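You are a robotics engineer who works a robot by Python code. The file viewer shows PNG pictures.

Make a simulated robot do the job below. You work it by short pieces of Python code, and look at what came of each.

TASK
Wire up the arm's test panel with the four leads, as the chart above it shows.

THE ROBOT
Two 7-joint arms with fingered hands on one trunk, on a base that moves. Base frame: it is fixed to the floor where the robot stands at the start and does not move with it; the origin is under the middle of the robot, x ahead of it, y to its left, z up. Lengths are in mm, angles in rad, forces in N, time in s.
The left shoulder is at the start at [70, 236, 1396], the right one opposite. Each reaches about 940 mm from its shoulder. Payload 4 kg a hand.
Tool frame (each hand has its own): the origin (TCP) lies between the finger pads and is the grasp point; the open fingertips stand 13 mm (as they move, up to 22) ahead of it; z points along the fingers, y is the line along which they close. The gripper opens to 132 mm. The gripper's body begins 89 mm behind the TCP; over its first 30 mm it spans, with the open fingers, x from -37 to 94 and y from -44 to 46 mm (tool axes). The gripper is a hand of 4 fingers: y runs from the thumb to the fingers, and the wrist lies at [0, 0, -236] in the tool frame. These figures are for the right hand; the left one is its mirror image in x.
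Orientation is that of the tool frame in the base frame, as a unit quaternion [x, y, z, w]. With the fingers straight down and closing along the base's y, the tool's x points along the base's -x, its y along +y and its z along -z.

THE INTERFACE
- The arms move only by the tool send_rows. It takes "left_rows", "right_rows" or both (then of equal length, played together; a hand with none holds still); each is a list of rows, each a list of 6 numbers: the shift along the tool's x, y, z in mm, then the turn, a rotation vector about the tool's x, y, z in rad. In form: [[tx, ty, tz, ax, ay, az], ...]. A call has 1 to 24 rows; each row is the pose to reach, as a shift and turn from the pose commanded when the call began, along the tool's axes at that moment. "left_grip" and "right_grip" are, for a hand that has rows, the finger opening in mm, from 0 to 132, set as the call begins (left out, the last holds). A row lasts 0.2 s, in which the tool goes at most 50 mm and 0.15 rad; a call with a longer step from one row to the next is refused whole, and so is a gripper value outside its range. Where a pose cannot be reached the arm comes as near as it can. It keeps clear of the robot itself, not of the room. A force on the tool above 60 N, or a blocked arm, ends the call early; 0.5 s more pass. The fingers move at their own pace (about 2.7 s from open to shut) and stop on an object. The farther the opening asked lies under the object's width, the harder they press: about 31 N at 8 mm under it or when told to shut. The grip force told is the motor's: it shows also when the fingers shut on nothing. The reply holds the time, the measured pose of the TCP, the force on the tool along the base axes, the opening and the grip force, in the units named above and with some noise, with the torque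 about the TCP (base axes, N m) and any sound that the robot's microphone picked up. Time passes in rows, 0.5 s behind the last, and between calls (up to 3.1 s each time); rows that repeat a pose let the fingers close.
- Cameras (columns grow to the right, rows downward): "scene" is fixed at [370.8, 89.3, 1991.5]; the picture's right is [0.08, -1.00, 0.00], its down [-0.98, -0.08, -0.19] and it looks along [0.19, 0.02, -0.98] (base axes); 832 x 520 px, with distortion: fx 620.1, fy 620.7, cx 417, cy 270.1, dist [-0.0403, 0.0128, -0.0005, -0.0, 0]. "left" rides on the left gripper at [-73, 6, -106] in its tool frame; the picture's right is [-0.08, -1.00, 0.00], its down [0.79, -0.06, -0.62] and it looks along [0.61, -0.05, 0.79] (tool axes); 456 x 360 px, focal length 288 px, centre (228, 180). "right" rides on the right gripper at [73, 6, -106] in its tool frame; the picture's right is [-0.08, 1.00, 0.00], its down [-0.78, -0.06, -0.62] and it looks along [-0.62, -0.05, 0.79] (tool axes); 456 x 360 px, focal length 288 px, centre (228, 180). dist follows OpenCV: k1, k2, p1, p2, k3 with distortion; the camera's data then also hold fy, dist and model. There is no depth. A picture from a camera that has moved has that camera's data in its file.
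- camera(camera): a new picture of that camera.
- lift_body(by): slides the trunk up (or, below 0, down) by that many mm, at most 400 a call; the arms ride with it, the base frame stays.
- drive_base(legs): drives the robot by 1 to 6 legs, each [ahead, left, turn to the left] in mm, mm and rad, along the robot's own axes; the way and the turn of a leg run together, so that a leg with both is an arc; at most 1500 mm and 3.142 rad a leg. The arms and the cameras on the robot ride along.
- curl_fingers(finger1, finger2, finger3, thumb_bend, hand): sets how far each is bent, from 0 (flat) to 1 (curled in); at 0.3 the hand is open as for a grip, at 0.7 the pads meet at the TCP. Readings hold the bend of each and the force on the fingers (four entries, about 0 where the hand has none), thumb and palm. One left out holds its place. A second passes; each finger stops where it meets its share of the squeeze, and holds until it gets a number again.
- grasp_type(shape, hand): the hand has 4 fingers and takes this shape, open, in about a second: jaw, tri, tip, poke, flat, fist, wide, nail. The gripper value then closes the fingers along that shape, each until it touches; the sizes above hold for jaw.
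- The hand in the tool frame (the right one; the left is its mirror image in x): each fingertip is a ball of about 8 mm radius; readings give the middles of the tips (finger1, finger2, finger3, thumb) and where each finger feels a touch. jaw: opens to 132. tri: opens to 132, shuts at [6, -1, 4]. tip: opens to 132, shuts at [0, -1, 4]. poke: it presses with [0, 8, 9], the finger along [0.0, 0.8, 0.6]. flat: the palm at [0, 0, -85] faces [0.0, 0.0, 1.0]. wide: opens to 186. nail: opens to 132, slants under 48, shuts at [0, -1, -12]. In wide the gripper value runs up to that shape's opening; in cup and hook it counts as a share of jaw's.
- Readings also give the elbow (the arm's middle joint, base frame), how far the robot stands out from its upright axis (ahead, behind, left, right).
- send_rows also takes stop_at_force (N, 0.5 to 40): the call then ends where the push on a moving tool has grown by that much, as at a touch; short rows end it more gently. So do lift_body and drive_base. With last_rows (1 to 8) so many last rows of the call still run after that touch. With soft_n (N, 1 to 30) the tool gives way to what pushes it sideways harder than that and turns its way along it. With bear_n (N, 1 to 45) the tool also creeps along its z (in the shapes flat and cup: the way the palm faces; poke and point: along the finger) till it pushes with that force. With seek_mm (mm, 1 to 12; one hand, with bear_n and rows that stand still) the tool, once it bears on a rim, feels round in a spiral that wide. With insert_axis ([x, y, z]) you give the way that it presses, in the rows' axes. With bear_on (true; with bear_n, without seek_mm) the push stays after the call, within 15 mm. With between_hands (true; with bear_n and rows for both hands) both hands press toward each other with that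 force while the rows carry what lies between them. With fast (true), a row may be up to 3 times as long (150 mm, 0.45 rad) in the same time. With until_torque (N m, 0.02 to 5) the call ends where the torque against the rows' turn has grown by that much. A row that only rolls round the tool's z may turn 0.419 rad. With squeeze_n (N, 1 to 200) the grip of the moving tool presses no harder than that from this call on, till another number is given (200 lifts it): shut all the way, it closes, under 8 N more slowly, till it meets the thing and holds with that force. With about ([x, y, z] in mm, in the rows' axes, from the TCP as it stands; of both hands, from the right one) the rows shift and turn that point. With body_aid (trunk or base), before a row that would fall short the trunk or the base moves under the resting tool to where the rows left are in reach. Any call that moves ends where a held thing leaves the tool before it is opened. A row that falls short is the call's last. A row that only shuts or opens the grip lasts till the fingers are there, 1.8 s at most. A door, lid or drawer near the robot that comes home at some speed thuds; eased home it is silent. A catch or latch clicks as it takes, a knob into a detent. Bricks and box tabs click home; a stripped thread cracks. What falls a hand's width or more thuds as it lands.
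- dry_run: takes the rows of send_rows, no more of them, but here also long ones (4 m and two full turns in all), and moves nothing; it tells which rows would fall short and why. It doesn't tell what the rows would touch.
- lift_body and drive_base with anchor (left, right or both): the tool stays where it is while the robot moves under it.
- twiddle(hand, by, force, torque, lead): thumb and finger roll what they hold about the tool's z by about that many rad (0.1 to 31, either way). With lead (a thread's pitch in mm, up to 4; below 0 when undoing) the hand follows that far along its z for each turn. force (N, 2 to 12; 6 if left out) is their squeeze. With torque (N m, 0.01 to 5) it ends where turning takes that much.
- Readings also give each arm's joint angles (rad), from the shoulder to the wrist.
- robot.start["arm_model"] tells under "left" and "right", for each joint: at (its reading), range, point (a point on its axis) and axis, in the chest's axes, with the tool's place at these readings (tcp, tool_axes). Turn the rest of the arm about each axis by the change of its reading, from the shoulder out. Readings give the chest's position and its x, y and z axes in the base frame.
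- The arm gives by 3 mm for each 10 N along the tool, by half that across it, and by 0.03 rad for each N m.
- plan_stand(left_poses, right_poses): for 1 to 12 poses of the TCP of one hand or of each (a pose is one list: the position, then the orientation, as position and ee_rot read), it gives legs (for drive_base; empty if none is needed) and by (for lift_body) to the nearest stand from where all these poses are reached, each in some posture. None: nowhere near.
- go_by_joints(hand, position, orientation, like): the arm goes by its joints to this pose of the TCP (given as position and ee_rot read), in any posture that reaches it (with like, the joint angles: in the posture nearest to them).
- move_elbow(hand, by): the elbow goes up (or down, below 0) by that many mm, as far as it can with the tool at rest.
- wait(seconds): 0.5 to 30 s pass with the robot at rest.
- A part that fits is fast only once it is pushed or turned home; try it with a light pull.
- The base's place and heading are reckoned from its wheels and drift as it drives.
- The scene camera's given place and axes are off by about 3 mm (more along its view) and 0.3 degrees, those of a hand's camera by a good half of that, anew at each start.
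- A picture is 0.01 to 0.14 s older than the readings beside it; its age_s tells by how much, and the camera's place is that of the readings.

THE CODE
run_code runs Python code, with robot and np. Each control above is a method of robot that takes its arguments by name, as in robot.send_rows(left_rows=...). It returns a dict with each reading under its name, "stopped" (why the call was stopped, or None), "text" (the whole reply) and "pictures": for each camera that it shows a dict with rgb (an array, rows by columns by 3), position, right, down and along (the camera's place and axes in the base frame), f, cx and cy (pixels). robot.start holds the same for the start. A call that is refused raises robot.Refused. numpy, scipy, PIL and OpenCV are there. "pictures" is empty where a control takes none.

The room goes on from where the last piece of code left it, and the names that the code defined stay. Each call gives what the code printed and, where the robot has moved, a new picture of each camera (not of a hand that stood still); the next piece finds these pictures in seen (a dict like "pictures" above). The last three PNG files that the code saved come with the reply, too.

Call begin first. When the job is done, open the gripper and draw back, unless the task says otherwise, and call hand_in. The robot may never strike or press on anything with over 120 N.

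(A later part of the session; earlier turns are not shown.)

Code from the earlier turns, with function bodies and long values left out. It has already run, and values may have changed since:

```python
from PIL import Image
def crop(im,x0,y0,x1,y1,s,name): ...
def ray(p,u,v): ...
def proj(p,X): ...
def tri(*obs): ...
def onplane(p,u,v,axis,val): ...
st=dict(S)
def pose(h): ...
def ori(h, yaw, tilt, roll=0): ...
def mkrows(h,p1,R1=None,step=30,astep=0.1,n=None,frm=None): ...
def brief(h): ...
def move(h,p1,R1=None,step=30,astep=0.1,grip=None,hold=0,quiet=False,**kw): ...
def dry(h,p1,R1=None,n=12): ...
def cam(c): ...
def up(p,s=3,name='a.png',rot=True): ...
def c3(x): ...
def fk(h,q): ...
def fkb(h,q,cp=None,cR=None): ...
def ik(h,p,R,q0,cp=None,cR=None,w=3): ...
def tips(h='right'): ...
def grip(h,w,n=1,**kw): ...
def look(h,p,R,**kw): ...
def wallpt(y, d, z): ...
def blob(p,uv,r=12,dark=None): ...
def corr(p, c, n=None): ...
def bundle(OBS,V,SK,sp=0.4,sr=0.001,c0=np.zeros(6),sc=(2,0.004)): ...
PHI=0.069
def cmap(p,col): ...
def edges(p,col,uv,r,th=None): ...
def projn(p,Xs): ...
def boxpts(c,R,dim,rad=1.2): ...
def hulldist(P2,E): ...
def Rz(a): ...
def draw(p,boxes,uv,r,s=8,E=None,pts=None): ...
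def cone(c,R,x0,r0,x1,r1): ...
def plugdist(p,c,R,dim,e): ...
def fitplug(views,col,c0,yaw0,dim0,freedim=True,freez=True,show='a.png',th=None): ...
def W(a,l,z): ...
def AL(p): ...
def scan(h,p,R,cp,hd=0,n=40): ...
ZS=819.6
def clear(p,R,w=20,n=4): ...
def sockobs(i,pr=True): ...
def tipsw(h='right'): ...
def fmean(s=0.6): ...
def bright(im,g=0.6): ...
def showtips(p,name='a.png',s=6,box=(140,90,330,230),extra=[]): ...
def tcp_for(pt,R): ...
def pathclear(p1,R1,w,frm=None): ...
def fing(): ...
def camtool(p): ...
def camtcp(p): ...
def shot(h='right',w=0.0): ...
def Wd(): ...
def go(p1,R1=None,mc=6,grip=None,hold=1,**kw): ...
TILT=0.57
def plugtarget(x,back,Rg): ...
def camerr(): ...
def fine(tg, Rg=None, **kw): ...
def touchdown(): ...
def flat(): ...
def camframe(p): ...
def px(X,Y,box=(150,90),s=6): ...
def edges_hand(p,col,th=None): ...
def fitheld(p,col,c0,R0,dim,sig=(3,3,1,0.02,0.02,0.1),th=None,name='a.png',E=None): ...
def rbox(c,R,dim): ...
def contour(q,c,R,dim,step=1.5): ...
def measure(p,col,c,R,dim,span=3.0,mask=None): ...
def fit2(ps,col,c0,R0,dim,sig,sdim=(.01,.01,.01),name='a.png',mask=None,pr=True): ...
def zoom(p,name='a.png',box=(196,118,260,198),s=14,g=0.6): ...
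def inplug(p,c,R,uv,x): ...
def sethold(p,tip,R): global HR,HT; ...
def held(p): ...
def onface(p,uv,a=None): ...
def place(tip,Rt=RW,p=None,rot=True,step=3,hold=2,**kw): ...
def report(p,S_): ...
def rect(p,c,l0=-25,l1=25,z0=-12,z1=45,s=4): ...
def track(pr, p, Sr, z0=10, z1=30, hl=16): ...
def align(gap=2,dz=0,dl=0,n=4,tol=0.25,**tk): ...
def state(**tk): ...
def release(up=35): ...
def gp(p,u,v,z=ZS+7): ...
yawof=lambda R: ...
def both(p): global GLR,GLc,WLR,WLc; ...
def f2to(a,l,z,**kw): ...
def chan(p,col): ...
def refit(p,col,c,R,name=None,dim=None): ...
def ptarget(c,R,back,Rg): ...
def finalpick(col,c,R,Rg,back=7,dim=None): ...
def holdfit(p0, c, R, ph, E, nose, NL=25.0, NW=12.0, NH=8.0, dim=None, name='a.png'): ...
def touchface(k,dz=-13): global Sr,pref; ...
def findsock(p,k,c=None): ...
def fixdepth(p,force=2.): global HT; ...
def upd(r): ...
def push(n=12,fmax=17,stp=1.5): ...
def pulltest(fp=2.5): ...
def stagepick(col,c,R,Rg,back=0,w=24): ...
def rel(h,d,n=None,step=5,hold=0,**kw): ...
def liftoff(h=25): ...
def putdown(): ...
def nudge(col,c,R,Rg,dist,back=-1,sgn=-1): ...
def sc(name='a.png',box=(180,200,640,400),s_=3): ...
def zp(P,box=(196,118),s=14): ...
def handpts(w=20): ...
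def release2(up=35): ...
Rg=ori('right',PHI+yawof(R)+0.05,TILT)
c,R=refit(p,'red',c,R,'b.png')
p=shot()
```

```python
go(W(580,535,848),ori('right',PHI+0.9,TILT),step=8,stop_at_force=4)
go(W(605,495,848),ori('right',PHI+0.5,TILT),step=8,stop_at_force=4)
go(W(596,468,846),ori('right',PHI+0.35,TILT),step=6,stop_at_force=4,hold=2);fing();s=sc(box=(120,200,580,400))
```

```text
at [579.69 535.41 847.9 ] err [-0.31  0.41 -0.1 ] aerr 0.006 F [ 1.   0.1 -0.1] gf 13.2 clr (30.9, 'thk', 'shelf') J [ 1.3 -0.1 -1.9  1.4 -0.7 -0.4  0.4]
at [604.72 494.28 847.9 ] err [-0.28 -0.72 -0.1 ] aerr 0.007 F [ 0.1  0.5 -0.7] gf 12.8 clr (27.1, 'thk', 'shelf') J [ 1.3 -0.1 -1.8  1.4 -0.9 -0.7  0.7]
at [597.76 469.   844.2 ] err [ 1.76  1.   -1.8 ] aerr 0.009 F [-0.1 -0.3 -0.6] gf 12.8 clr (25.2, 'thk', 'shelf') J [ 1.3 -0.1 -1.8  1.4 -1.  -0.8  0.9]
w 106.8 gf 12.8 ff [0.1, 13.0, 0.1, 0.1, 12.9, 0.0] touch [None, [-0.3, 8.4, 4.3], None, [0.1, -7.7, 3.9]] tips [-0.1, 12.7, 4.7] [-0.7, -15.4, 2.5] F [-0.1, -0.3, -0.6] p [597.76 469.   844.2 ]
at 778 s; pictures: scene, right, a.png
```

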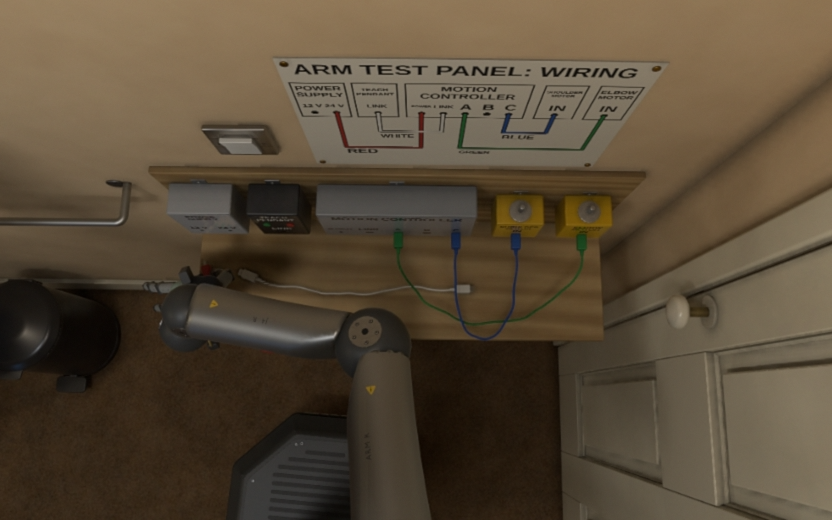

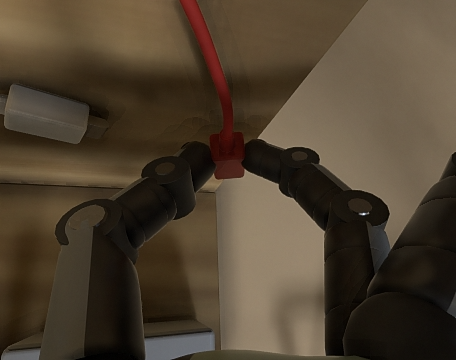

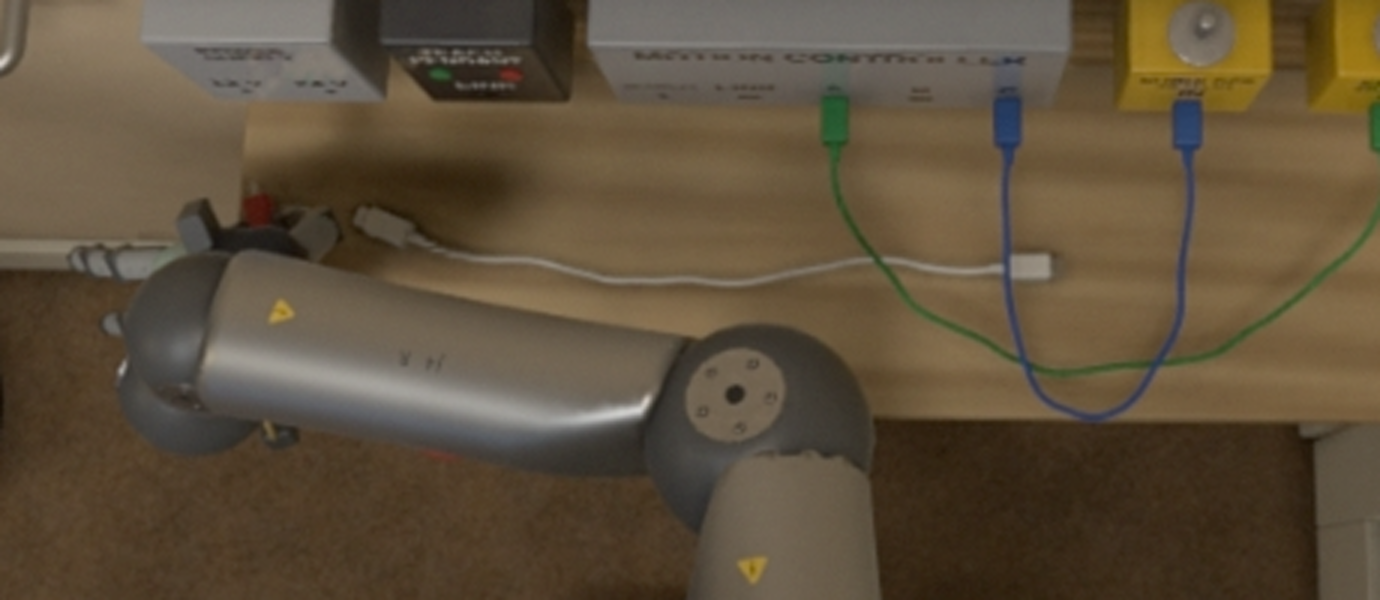

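```python
print(st['right_elbow'] if 'right_elbow' in st else [k for k in st])
p=shot()
for uv in [(262,135),(357,0),(218,195)]:print(uv,AL(gp(p,*uv,z=ZS)))
pl=cam('left');up(pl,2,'b.png',False)
upd(robot.move_elbow(hand='right',by=-120));fing();print(st.get('right_elbow'))
s=sc(box=(120,200,580,400))
```

```text
[430.9, 151.1, 1181.3]
(262, 135) [614.21 494.65 819.6 ]
(357, 0) [530.89 490.4  819.6 ]
(218, 195) [729.42 498.88 819.6 ]
w 106.3 gf 12.9 ff [0.0, 12.8, 0.1, 0.0, 12.6, 0.0] touch [None, [-0.1, 7.6, 4.6], None, [-0.9, -8.1, 3.6]] tips [-0.1, 12.7, 4.7] [-0.7, -15.4, 2.5] F [-0.5, 0.4, 0.5] p [596.89 469.56 845.6 ]
[370.8, 130.9, 1068.8]
at 779 s; pictures: scene, b.png, a.png
```

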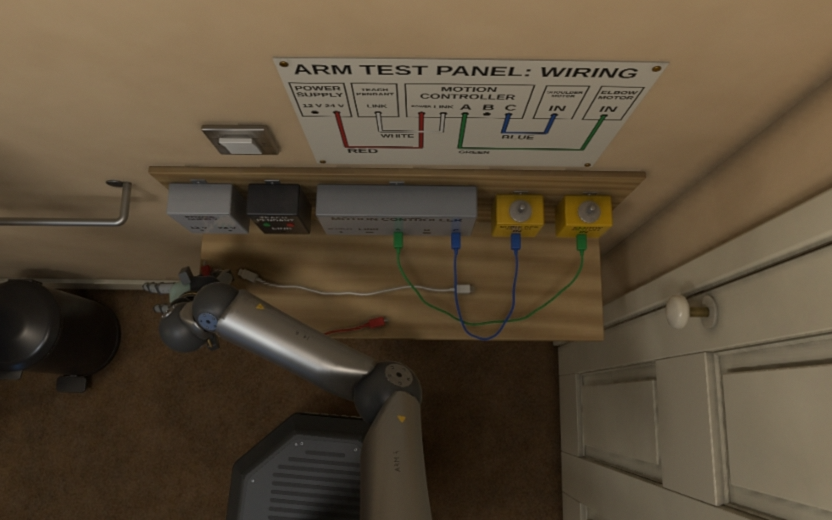

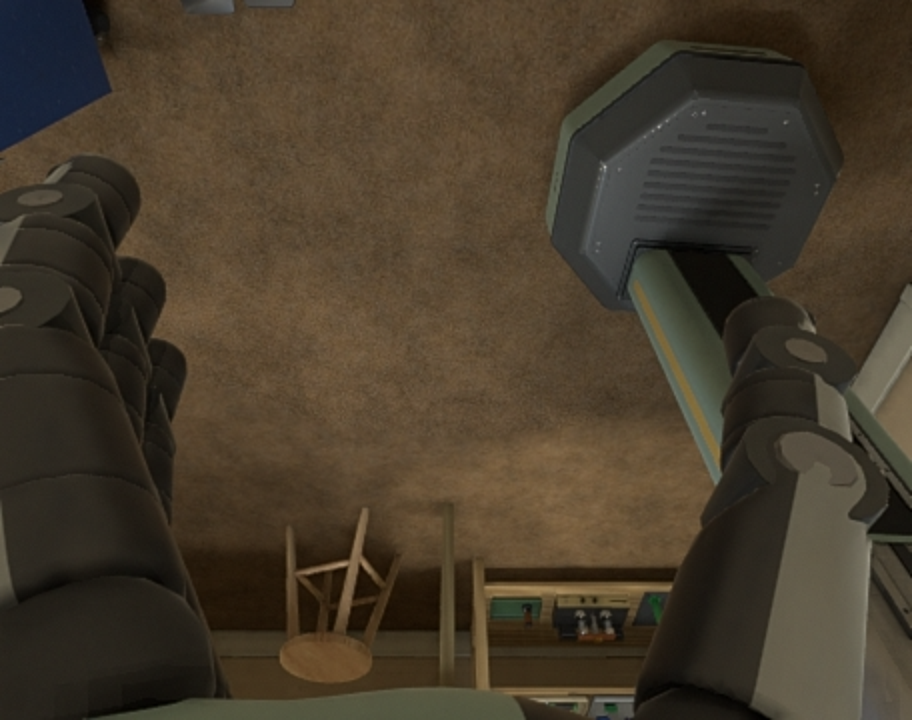

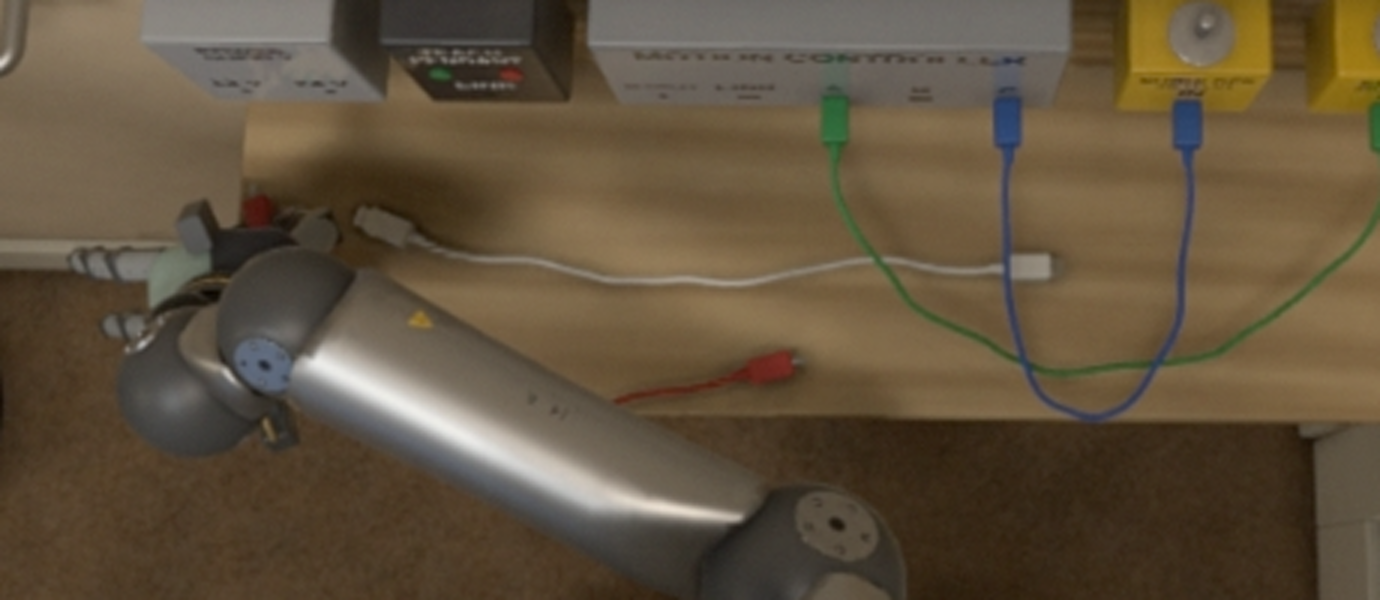

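```python
go(W(618,462,845),ori('right',PHI+0.5,TILT),step=5,stop_at_force=4,hold=2)
s=sc('b.png',box=(120,200,580,400))
rel('right',[0,0,-12],step=0.5,stop_at_force=2.5);fmean();fing()
grip('right',26);grip('right',26,2);fmean(1.);p=shot();zoom(p,'c.png',box=(150,60,330,200),s=4);s=sc('a.png',box=(120,200,580,400))
```

```text
at [618.84 460.73 845.  ] err [ 0.84 -1.27  0.  ] aerr 0.002 F [ 0.   0.7 -0.4] gf 12.6 clr (24.2, 'thk', 'shelf') J [ 0.9  0.  -1.3  1.4 -0.9 -1.   0.2]
  >> stopped in row 22 (right hand): the force on the tool changed by as much as was asked; the commanded pose now lies on the row's line, as far along as the tool got
w 106.3 gf 13.4 ff [0.1, 13.0, 0.0, 0.0, 13.5, 0.0] touch [None, [0.1, 8.1, 4.9], None, [-0.2, -8.1, 4.4]] tips [-0.1, 12.7, 4.7] [-0.7, -15.4, 2.5] F [-0.3, 0.3, 0.4] p [618.77 461.24 834.7 ]
at 789 s; pictures: scene, right, b.png, c.png, a.png
```

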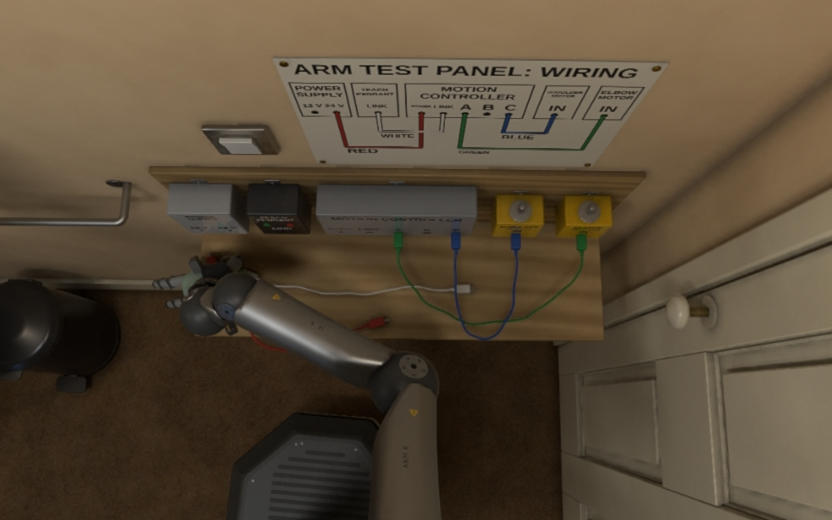

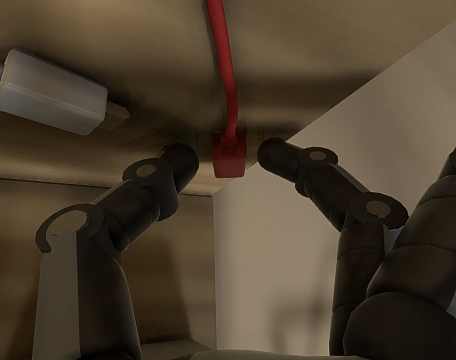

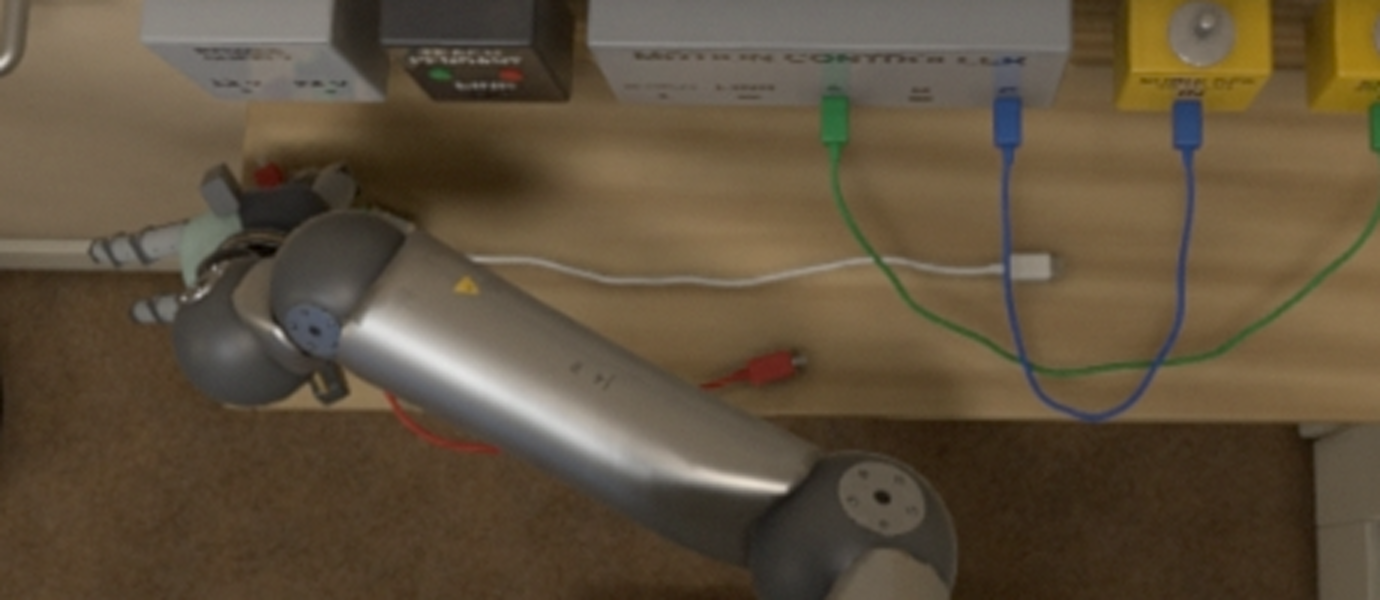

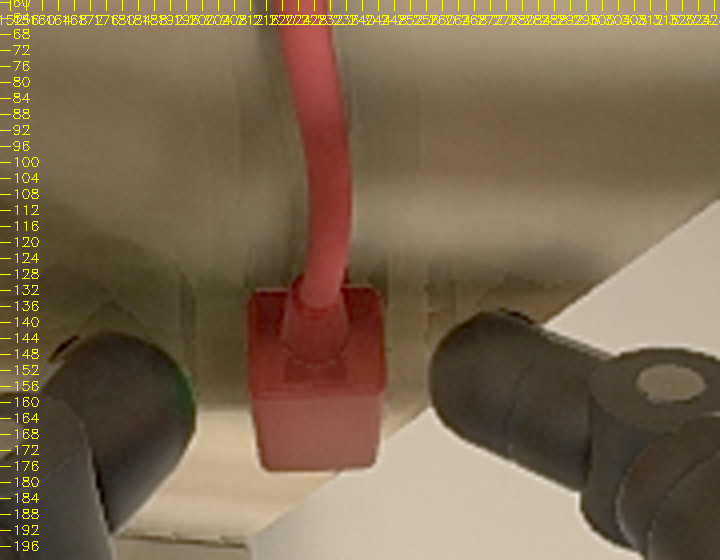

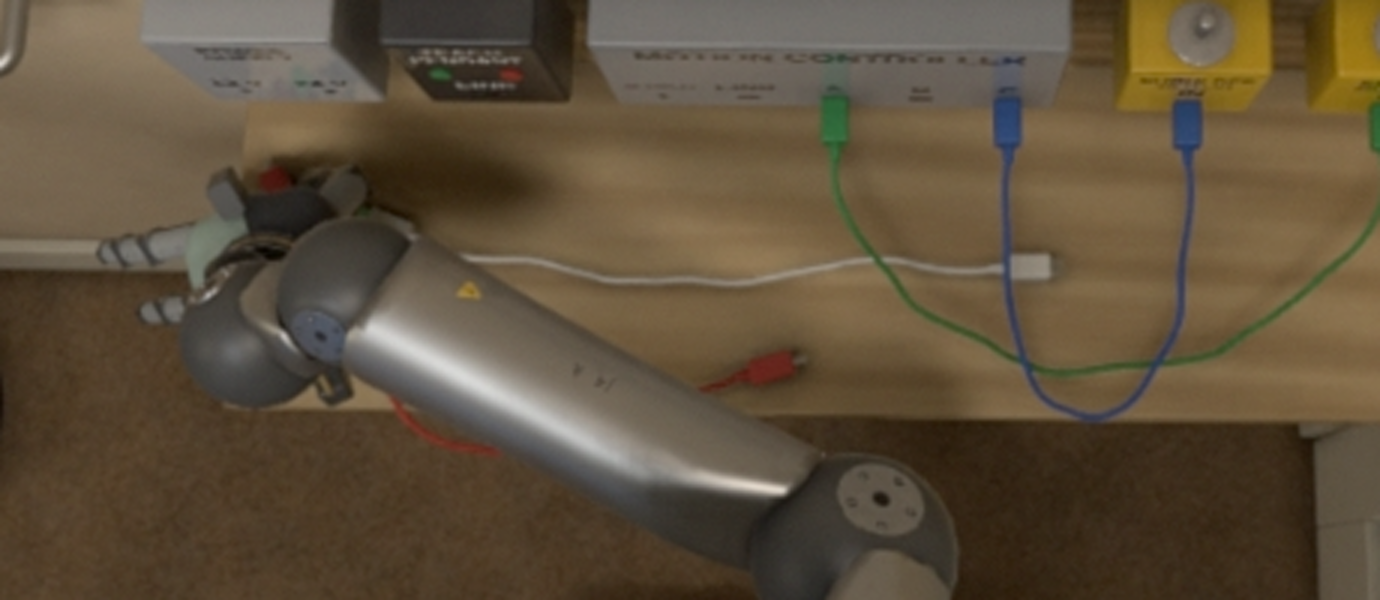

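```python
liftoff(30)
go(W(570,450,920),ori('right',PHI+0.4,TILT),step=12)
upd(robot.move_elbow(hand='right',by=110));print(st['right_elbow'])
go(W(530,300,960),ori('right',PHI-0.4,TILT),step=20)
go(W(505,185,940),ori('right',PHI-1.2,TILT),step=15)
go(W(508,165,878),ori('right',PHI-1.25,TILT),step=10,hold=2)
p=shot(w=.5);up(p,3,'b.png',False)
```

```text
at [568.23 452.2  919.1 ] err [-1.77  2.2  -0.9 ] aerr 0.007 F [-0.4  0.2  0. ] gf 0.0 clr (28.6, 'thk2', 'ps') J [ 1.1 -0.  -1.3  1.6 -1.5 -1.   0.9]
[447.2, 136.9, 1246.8]
at [532.47 298.8  961.6 ] err [ 2.47 -1.2   1.6 ] aerr 0.004 F [ 0.   0.5 -1.2] gf 0.1 clr (62.8, 'sp', 'rail') J [ 1.9 -0.2 -2.1  2.  -1.3 -0.3  2.4]
at [503.16 185.15 940.6 ] err [-1.84  0.15  0.6 ] aerr 0.009 F [-0.9  0.3 -0.7] gf 0.0 clr (40.7, 'sp', 'pend') J [ 1.9 -0.1 -2.2  1.9 -1.4  0.1  3. ]
at [510.07 164.73 877.4 ] err [ 2.07 -0.27 -0.6 ] aerr 0.007 F [0. 1. 0.] gf 0.0 clr (43.0, 'sp', 'ctrl') J [ 1.8 -0.1 -2.3  1.8 -1.4 -0.   3. ]
at 801 s; pictures: scene, right, b.png
```

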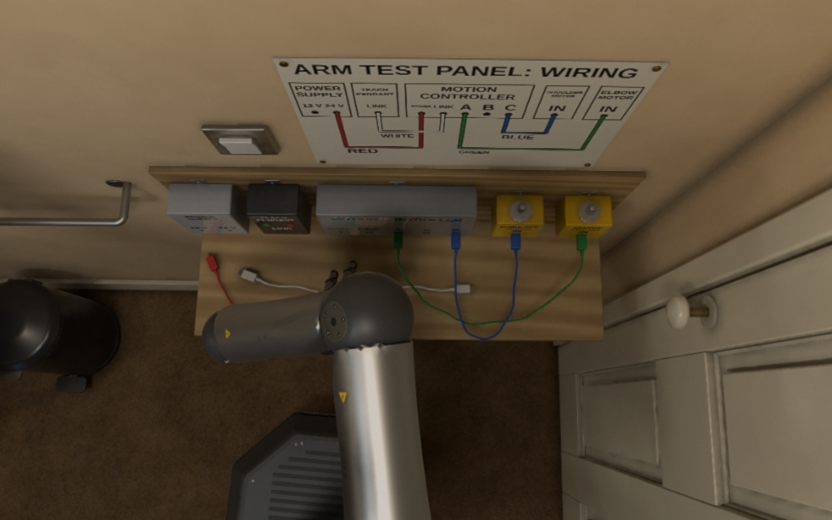

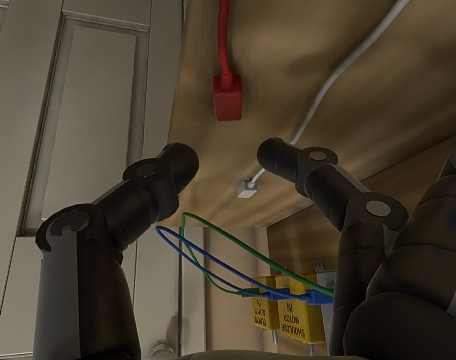

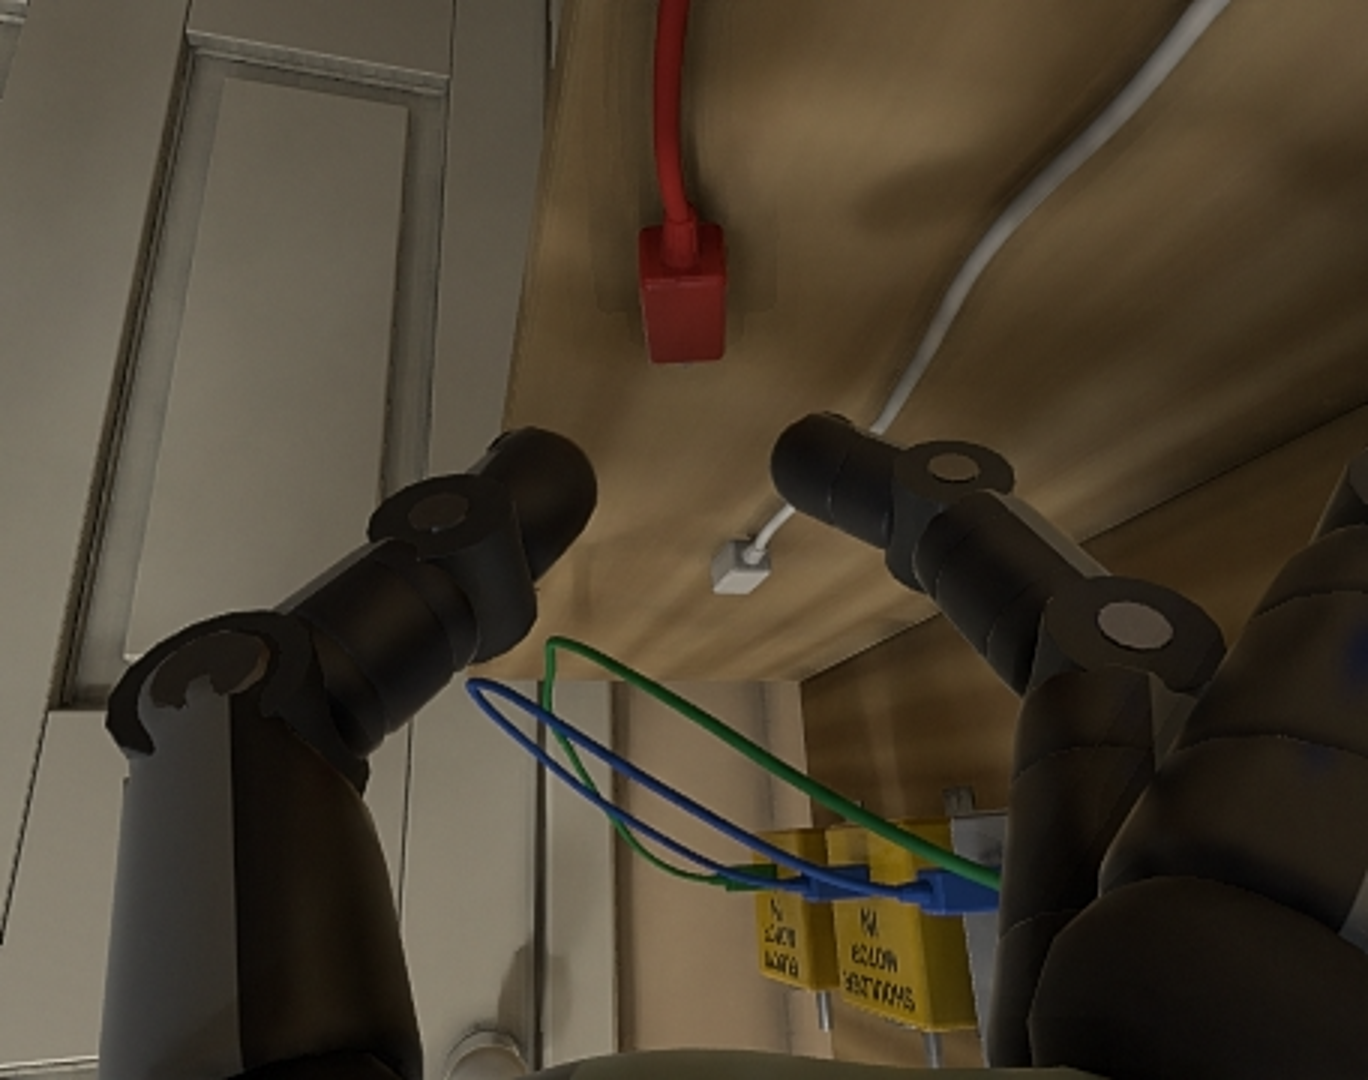

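```python
c,R=refit(p,'red',gp(p,228,98),Rz(PHI-1.3),'a.png');c,R=refit(p,'red',c,R,'a.png');pr1=p
go(W(520,160,885),ori('right',PHI-0.5,TILT),step=10)
go(W(545,148,866),ori('right',PHI+0.28,TILT),step=8,hold=2)
p=shot(w=.6);pr2=p
c2,R2=refit(p,'red',c,R,'b.png');c2,R2=refit(p,'red',c2,R2,'b.png')
q,o,Rc=camframe(p);uv=projn(q,np.array([c2+R2[:,0]*14]))[0];print(uv)
u0,v0=int(uv[0])-40,max(0,int(uv[1])-28);zoom(p,'c.png',box=(u0,v0,u0+80,v0+56),s=14);print(u0,v0)
```

```text
red [515.27 145.12 826.87] yaw -1.284
red [515.27 145.12 826.87] yaw -1.284
at [518.19 158.85 884.6 ] err [-1.81 -1.15 -0.4 ] aerr 0.011 F [ 0.3 -0.6 -0.3] gf 0.0 clr (43.9, 'sp', 'ctrl') J [ 1.8  0.  -2.4  2.1 -1.2 -0.5  2.5]
at [545.72 148.23 864.4 ] err [ 0.72  0.23 -1.6 ] aerr 0.007 F [0.5 0.9 0.2] gf 0.2 clr (43.2, 'spk', 'shelf') J [ 1.6  0.8 -2.2  2.2 -0.6 -0.7  0.7]
red [518.43 145.33 826.83] yaw -1.288
red [518.44 145.33 826.83] yaw -1.288
[195.9   50.59]
155 22
at 806 s; pictures: scene, right, a.png, b.png, c.png
```

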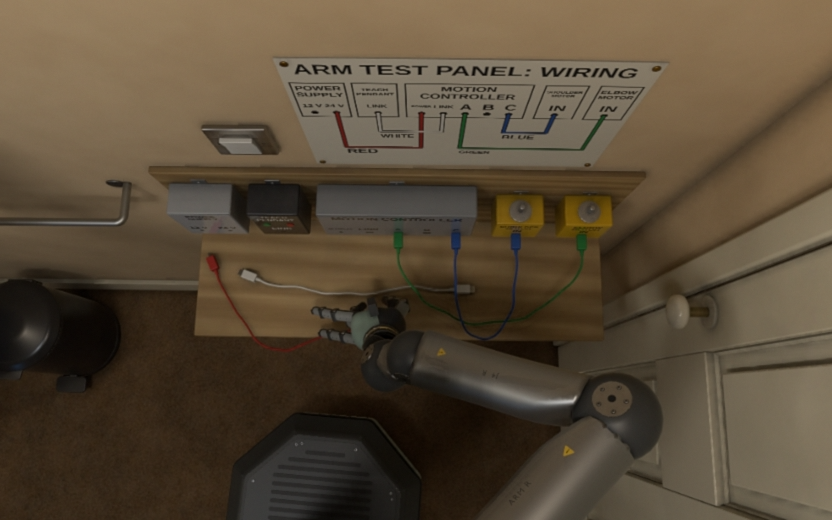

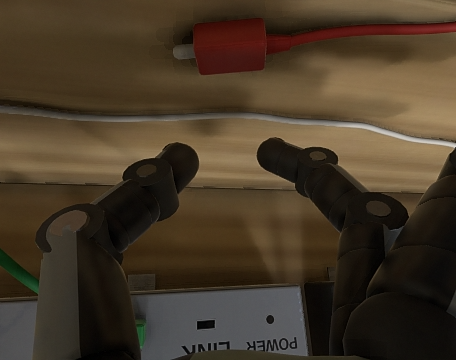

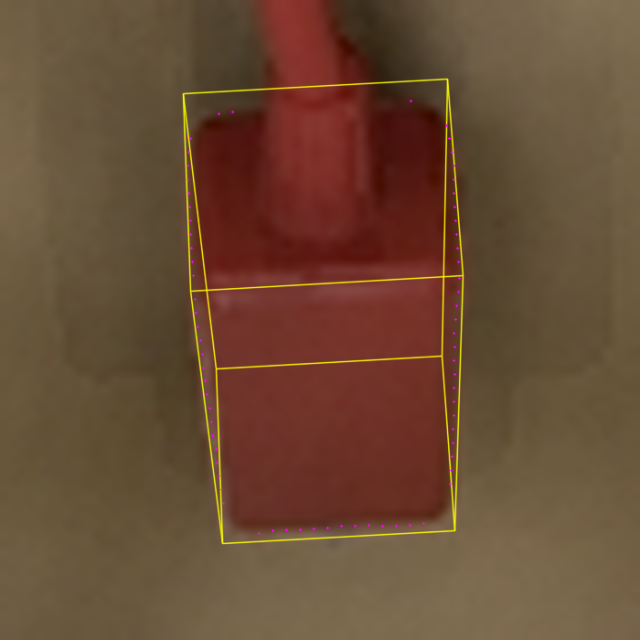

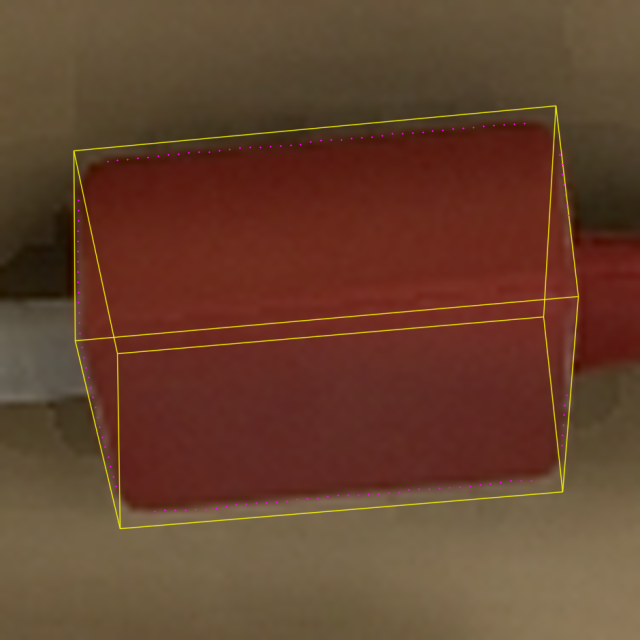

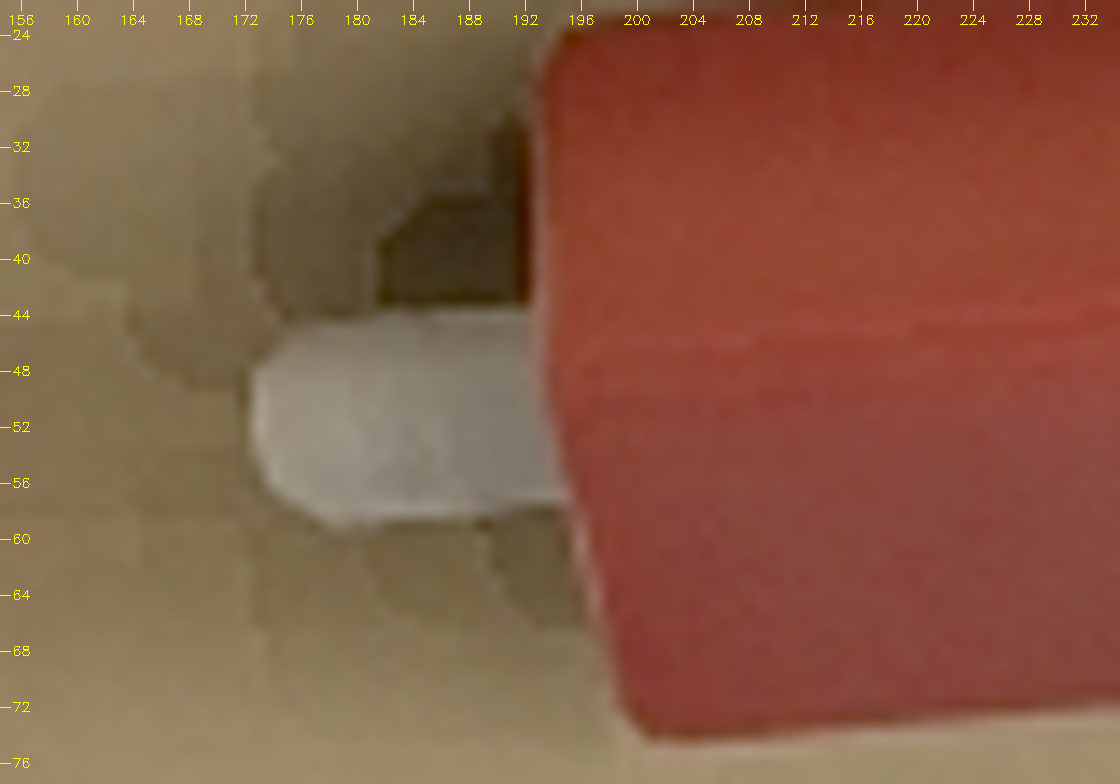

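```python
go(W(520,160,880),ori('right',PHI-0.5,TILT),step=10)
Rg=ori('right',PHI-1.235,TILT)
go(ptarget(c,R,8,Rg)+[0,0,20],Rg,step=8,hold=2,grip=23)
p=shot(w=.5);c,R=refit(p,'red',c,R,'a.png')
fine(ptarget(c,R,8,Rg)+[0,0,16],Rg)
c,R,p0,pg,ph=finalpick('red',c,R,Rg,back=8)
ims=[zoom(q,None,box=(170,90,300,200),s=5) for q in (p0,pg,ph)]
Image.fromarray(np.hstack(ims)).save('b.png')
```

```text
at [520.09 160.32 881.8 ] err [0.09 0.32 1.8 ] aerr 0.005 F [-0.1  0.   0.1] gf 0.0 clr (42.3, 'spk', 'shelf') J [ 1.7  0.2 -2.2  2.1 -1.4 -0.6  2.4]
at [511.52 155.2  856.5 ] err [-1.46 -0.1   0.9 ] aerr 0.006 F [-0.5  0.2  0. ] gf 0.2 clr (32.8, 'spk', 'shelf') J [ 1.7 -0.1 -2.3  1.8 -1.4 -0.1  3. ]
red [517.22 145.08 826.87] yaw -1.289
red [517.6  142.58 826.9 ] yaw -1.288
err [-0.54 -2.41 -0.94]
  >> stopped in row 12 (right hand): the force on the tool changed by as much as was asked; the commanded pose now lies on the row's line, as far along as the tool got
w 22.6 gf 0.0 ff [0.0, 0.1, 0.1, 0.0, 4.3, 0.0] touch [None, None, None, [6.7, -23.1, 13.6]] tips [0.8, 18.9, 4.3] [0.0, -19.1, 3.4] F [-0.7, 0.0, 4.5] p [513.86 152.84 835.1 ]
red [516.75 144.72 826.86] yaw -1.295
w 11.8 gf 30.5 ff [1.8, 29.6, 0.0, 0.1, 31.0, 0.1] touch [[27.0, 94.2, -0.7], [-0.2, 7.2, 4.7], None, [-0.1, -8.6, 2.2]] tips [0.3, 11.6, 5.2] [0.5, -15.7, 2.6] F [0.0, -0.6, 4.2] p [513.67 152.95 834.7 ]
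w 11.8 gf 14.0 ff [0.0, 13.4, 0.0, 0.0, 13.6, 0.0] touch [None, [-0.2, 6.9, 5.7], None, [-0.4, -8.5, 2.9]] tips [0.3, 11.6, 5.2] [0.2, -15.2, 3.1] F [-0.3, -0.2, -0.9] p [514.44 152.59 848.5 ]
[23.6, 101.7, -11.8] [-23.1, 104.0, -12.7]
w 105.8 gf 13.6 ff [0.0, 13.5, 0.0, 0.0, 13.6, 0.0] touch [None, [0.2, 7.9, 4.4], None, [0.1, -9.4, 3.0]] tips [0.3, 11.6, 5.2] [0.2, -15.2, 3.1] F [0.5, 0.9, -1.0] p [514.44 152.59 848.5 ]
at 825 s; pictures: scene, right, a.png, b.png
```

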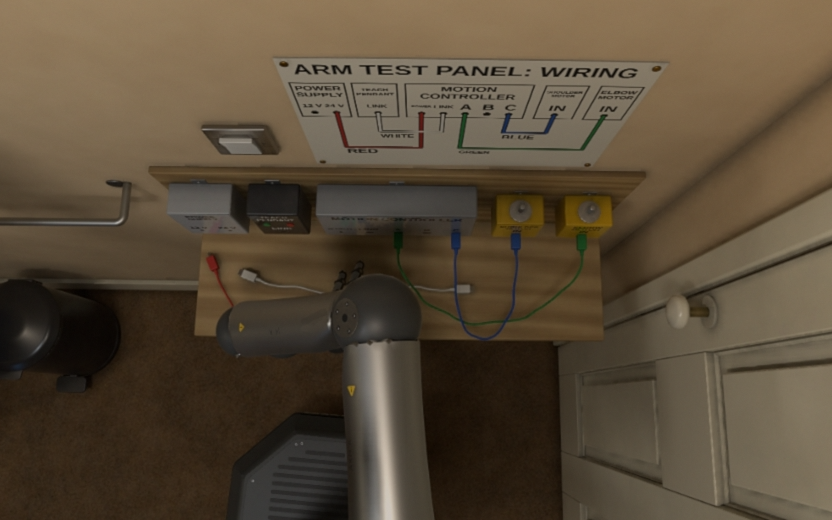

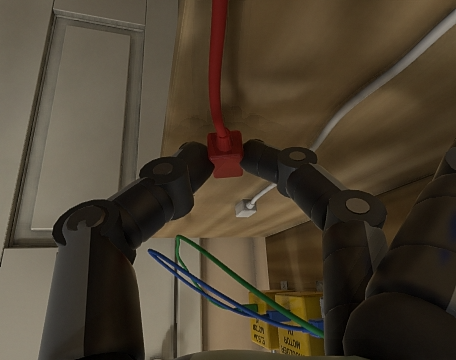

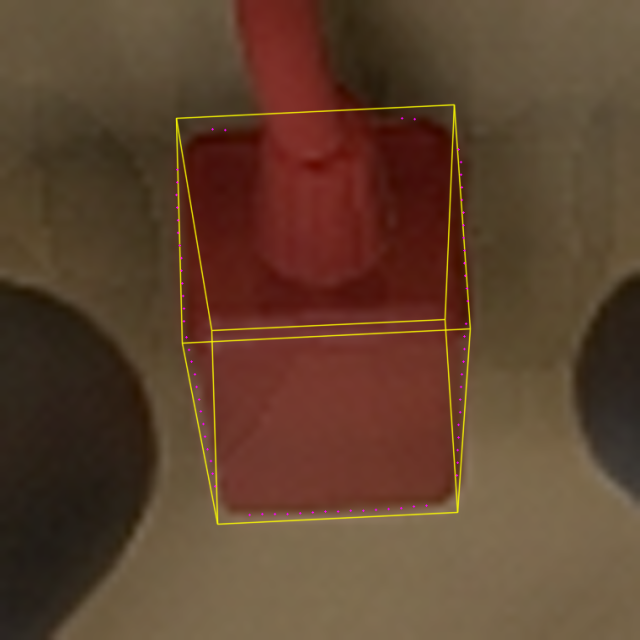

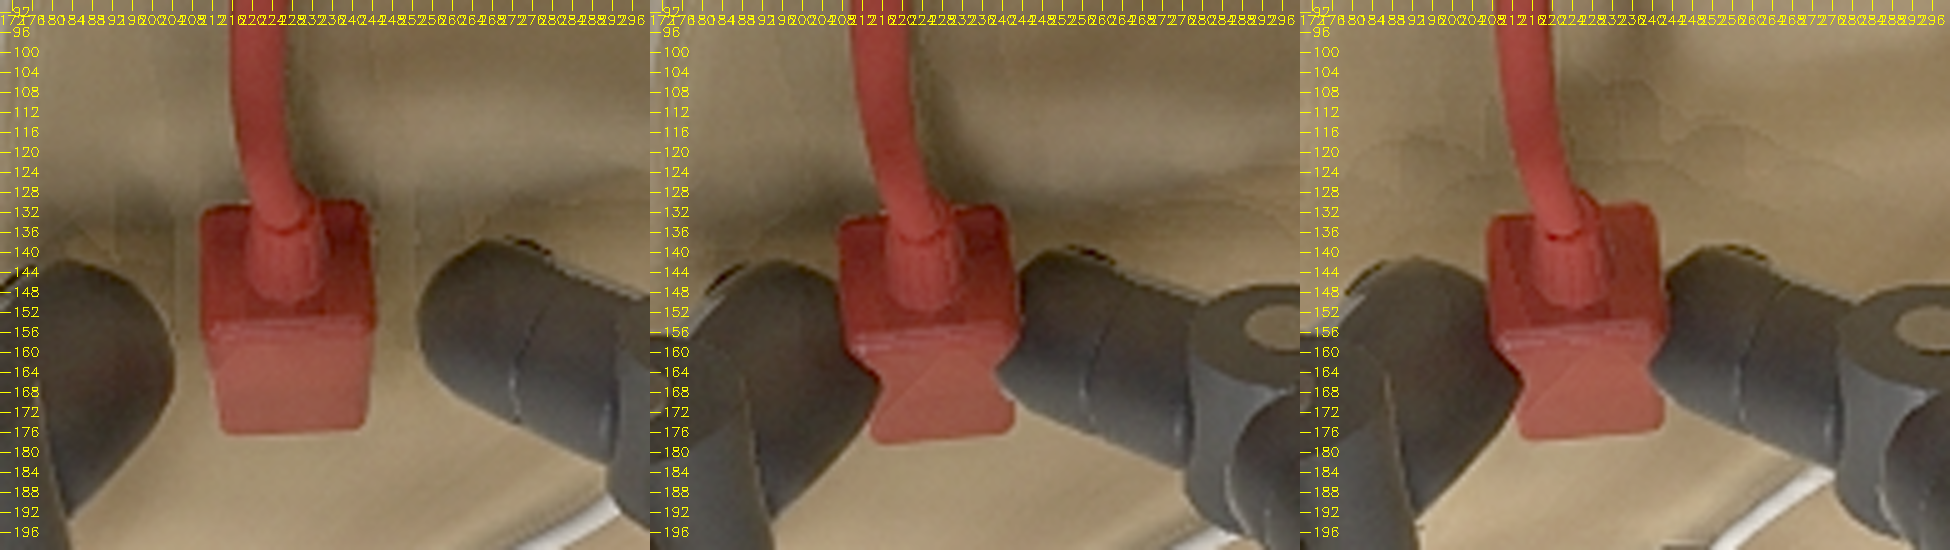

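```python
go(W(512,155,940),ori('right',PHI-1.1,TILT),step=12)
go(W(545,175,965),ori('right',PHI-0.55,TILT),step=10)
go(W(580,204,945),ori('right',PHI+0.0,TILT),step=10,hold=2);fing()
ph=shot(w=.5);zoom(ph,'b.png');s=sc(box=(120,200,580,400))
```

```text
at [511.67 154.49 940.5 ] err [-0.33 -0.51  0.5 ] aerr 0.005 F [ 0.   0.2 -0.2] gf 13.5 clr (28.4, 'spk', 'shelf') J [ 2.  -0.1 -2.3  2.  -1.3 -0.   2.9]
at [546.14 176.07 964.6 ] err [ 1.14  1.07 -0.4 ] aerr 0.004 F [-0.4 -0.2  0. ] gf 12.8 clr (36.2, 'sp', 'pend') J [ 2.1  0.  -2.3  2.1 -1.1 -0.3  2.5]
at [577.79 204.75 945.7 ] err [-2.21  0.75  0.7 ] aerr 0.003 F [ 0.1 -0.3 -0.4] gf 13.7 clr (35.3, 'sp', 'pend') J [ 1.9  0.3 -2.2  2.1 -1.  -0.6  1.6]
w 105.8 gf 13.7 ff [0.1, 13.3, 0.1, 0.1, 13.3, 0.0] touch [None, [0.3, 7.1, 4.9], None, [0.3, -8.8, 3.4]] tips [0.3, 11.6, 5.2] [0.2, -15.2, 3.1] F [0.1, -0.3, -0.4] p [577.79 204.75 945.7 ]
at 831 s; pictures: scene, right, b.png, a.png
```

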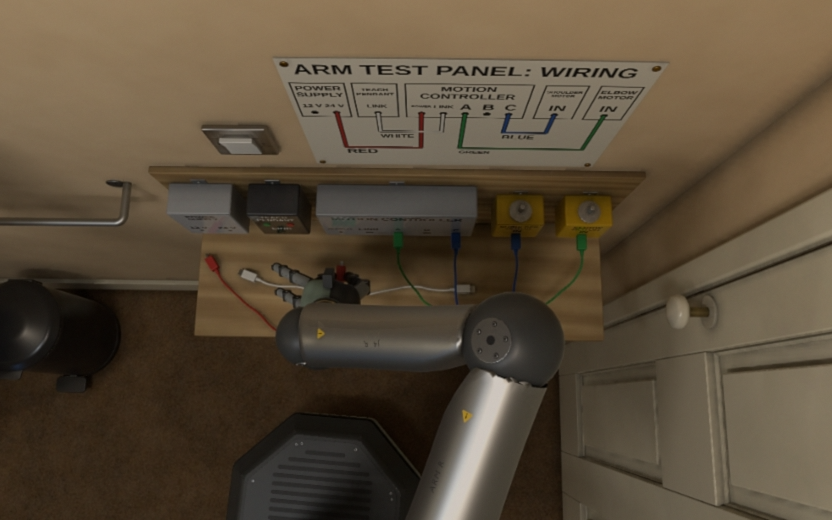

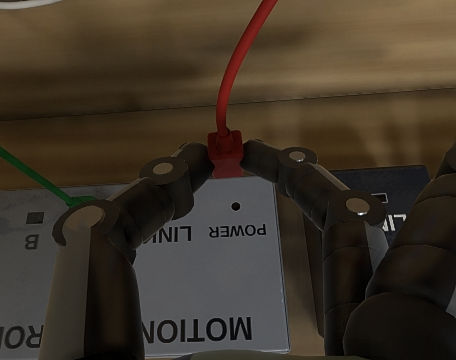

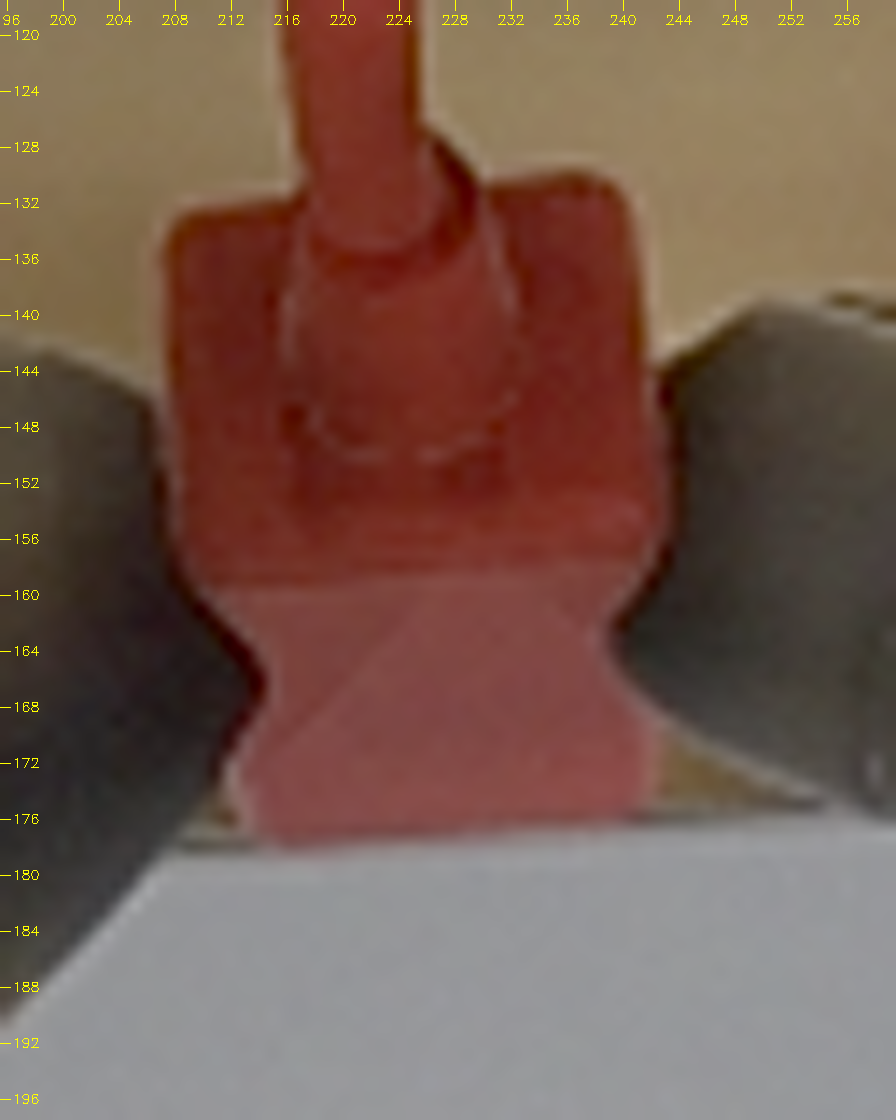

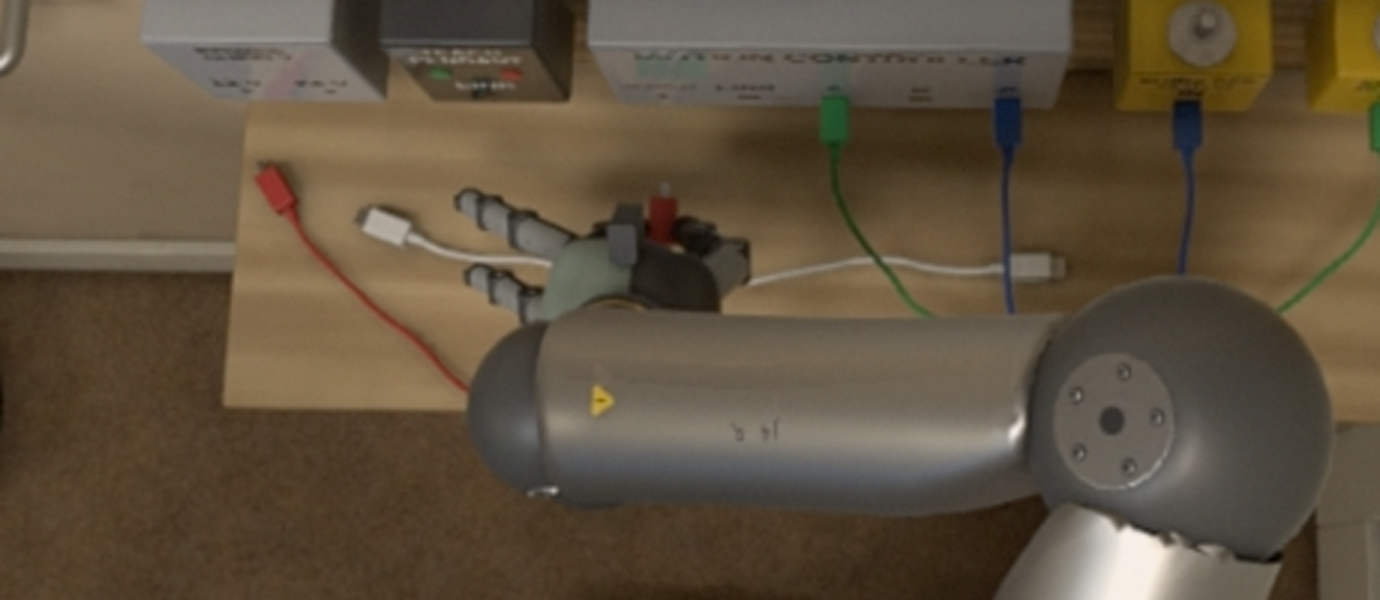

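```python
E=zp([(161,270),(165,360),(171,450),(636,220),(645,290),(651,345),(215,209),(280,201),(520,180),(580,173),(290,851),(450,838),(590,826),(236,790),(657,760)])
holdfit(p0,c,R,ph,E,None,NL=23.6,NW=5.7,NH=5.7)
go(W(570,235,975),ori('right',PHI+0.65,TILT),step=10,hold=2)
p=shot(w=.6);up(p,3,'b.png',False);pb=p
```

```text
shift [ 0.1  -0.61  0.56] rot [-34.11   8.04  24.52] dim [28.   15.84 13.96] res [-0.3  0.2  0.2 -0.2  0.2  0.2 -0.5  0.1 -0.   0.4 -0.2  0.1  0.2 -0.1 -0.1]
tip in tool [-23.31  -2.02  24.36] plug rot in world [-34.81  15.35 -28.45]
at [571.96 233.52 975.6 ] err [ 1.96 -1.48  0.6 ] aerr 0.008 F [0.1 0.9 0.3] gf 13.5 clr (57.9, 'sp', 'pend') J [ 1.9  0.6 -2.2  2.2 -0.6 -0.4  0.6]
at 833 s; pictures: scene, right, a.png, b.png
```

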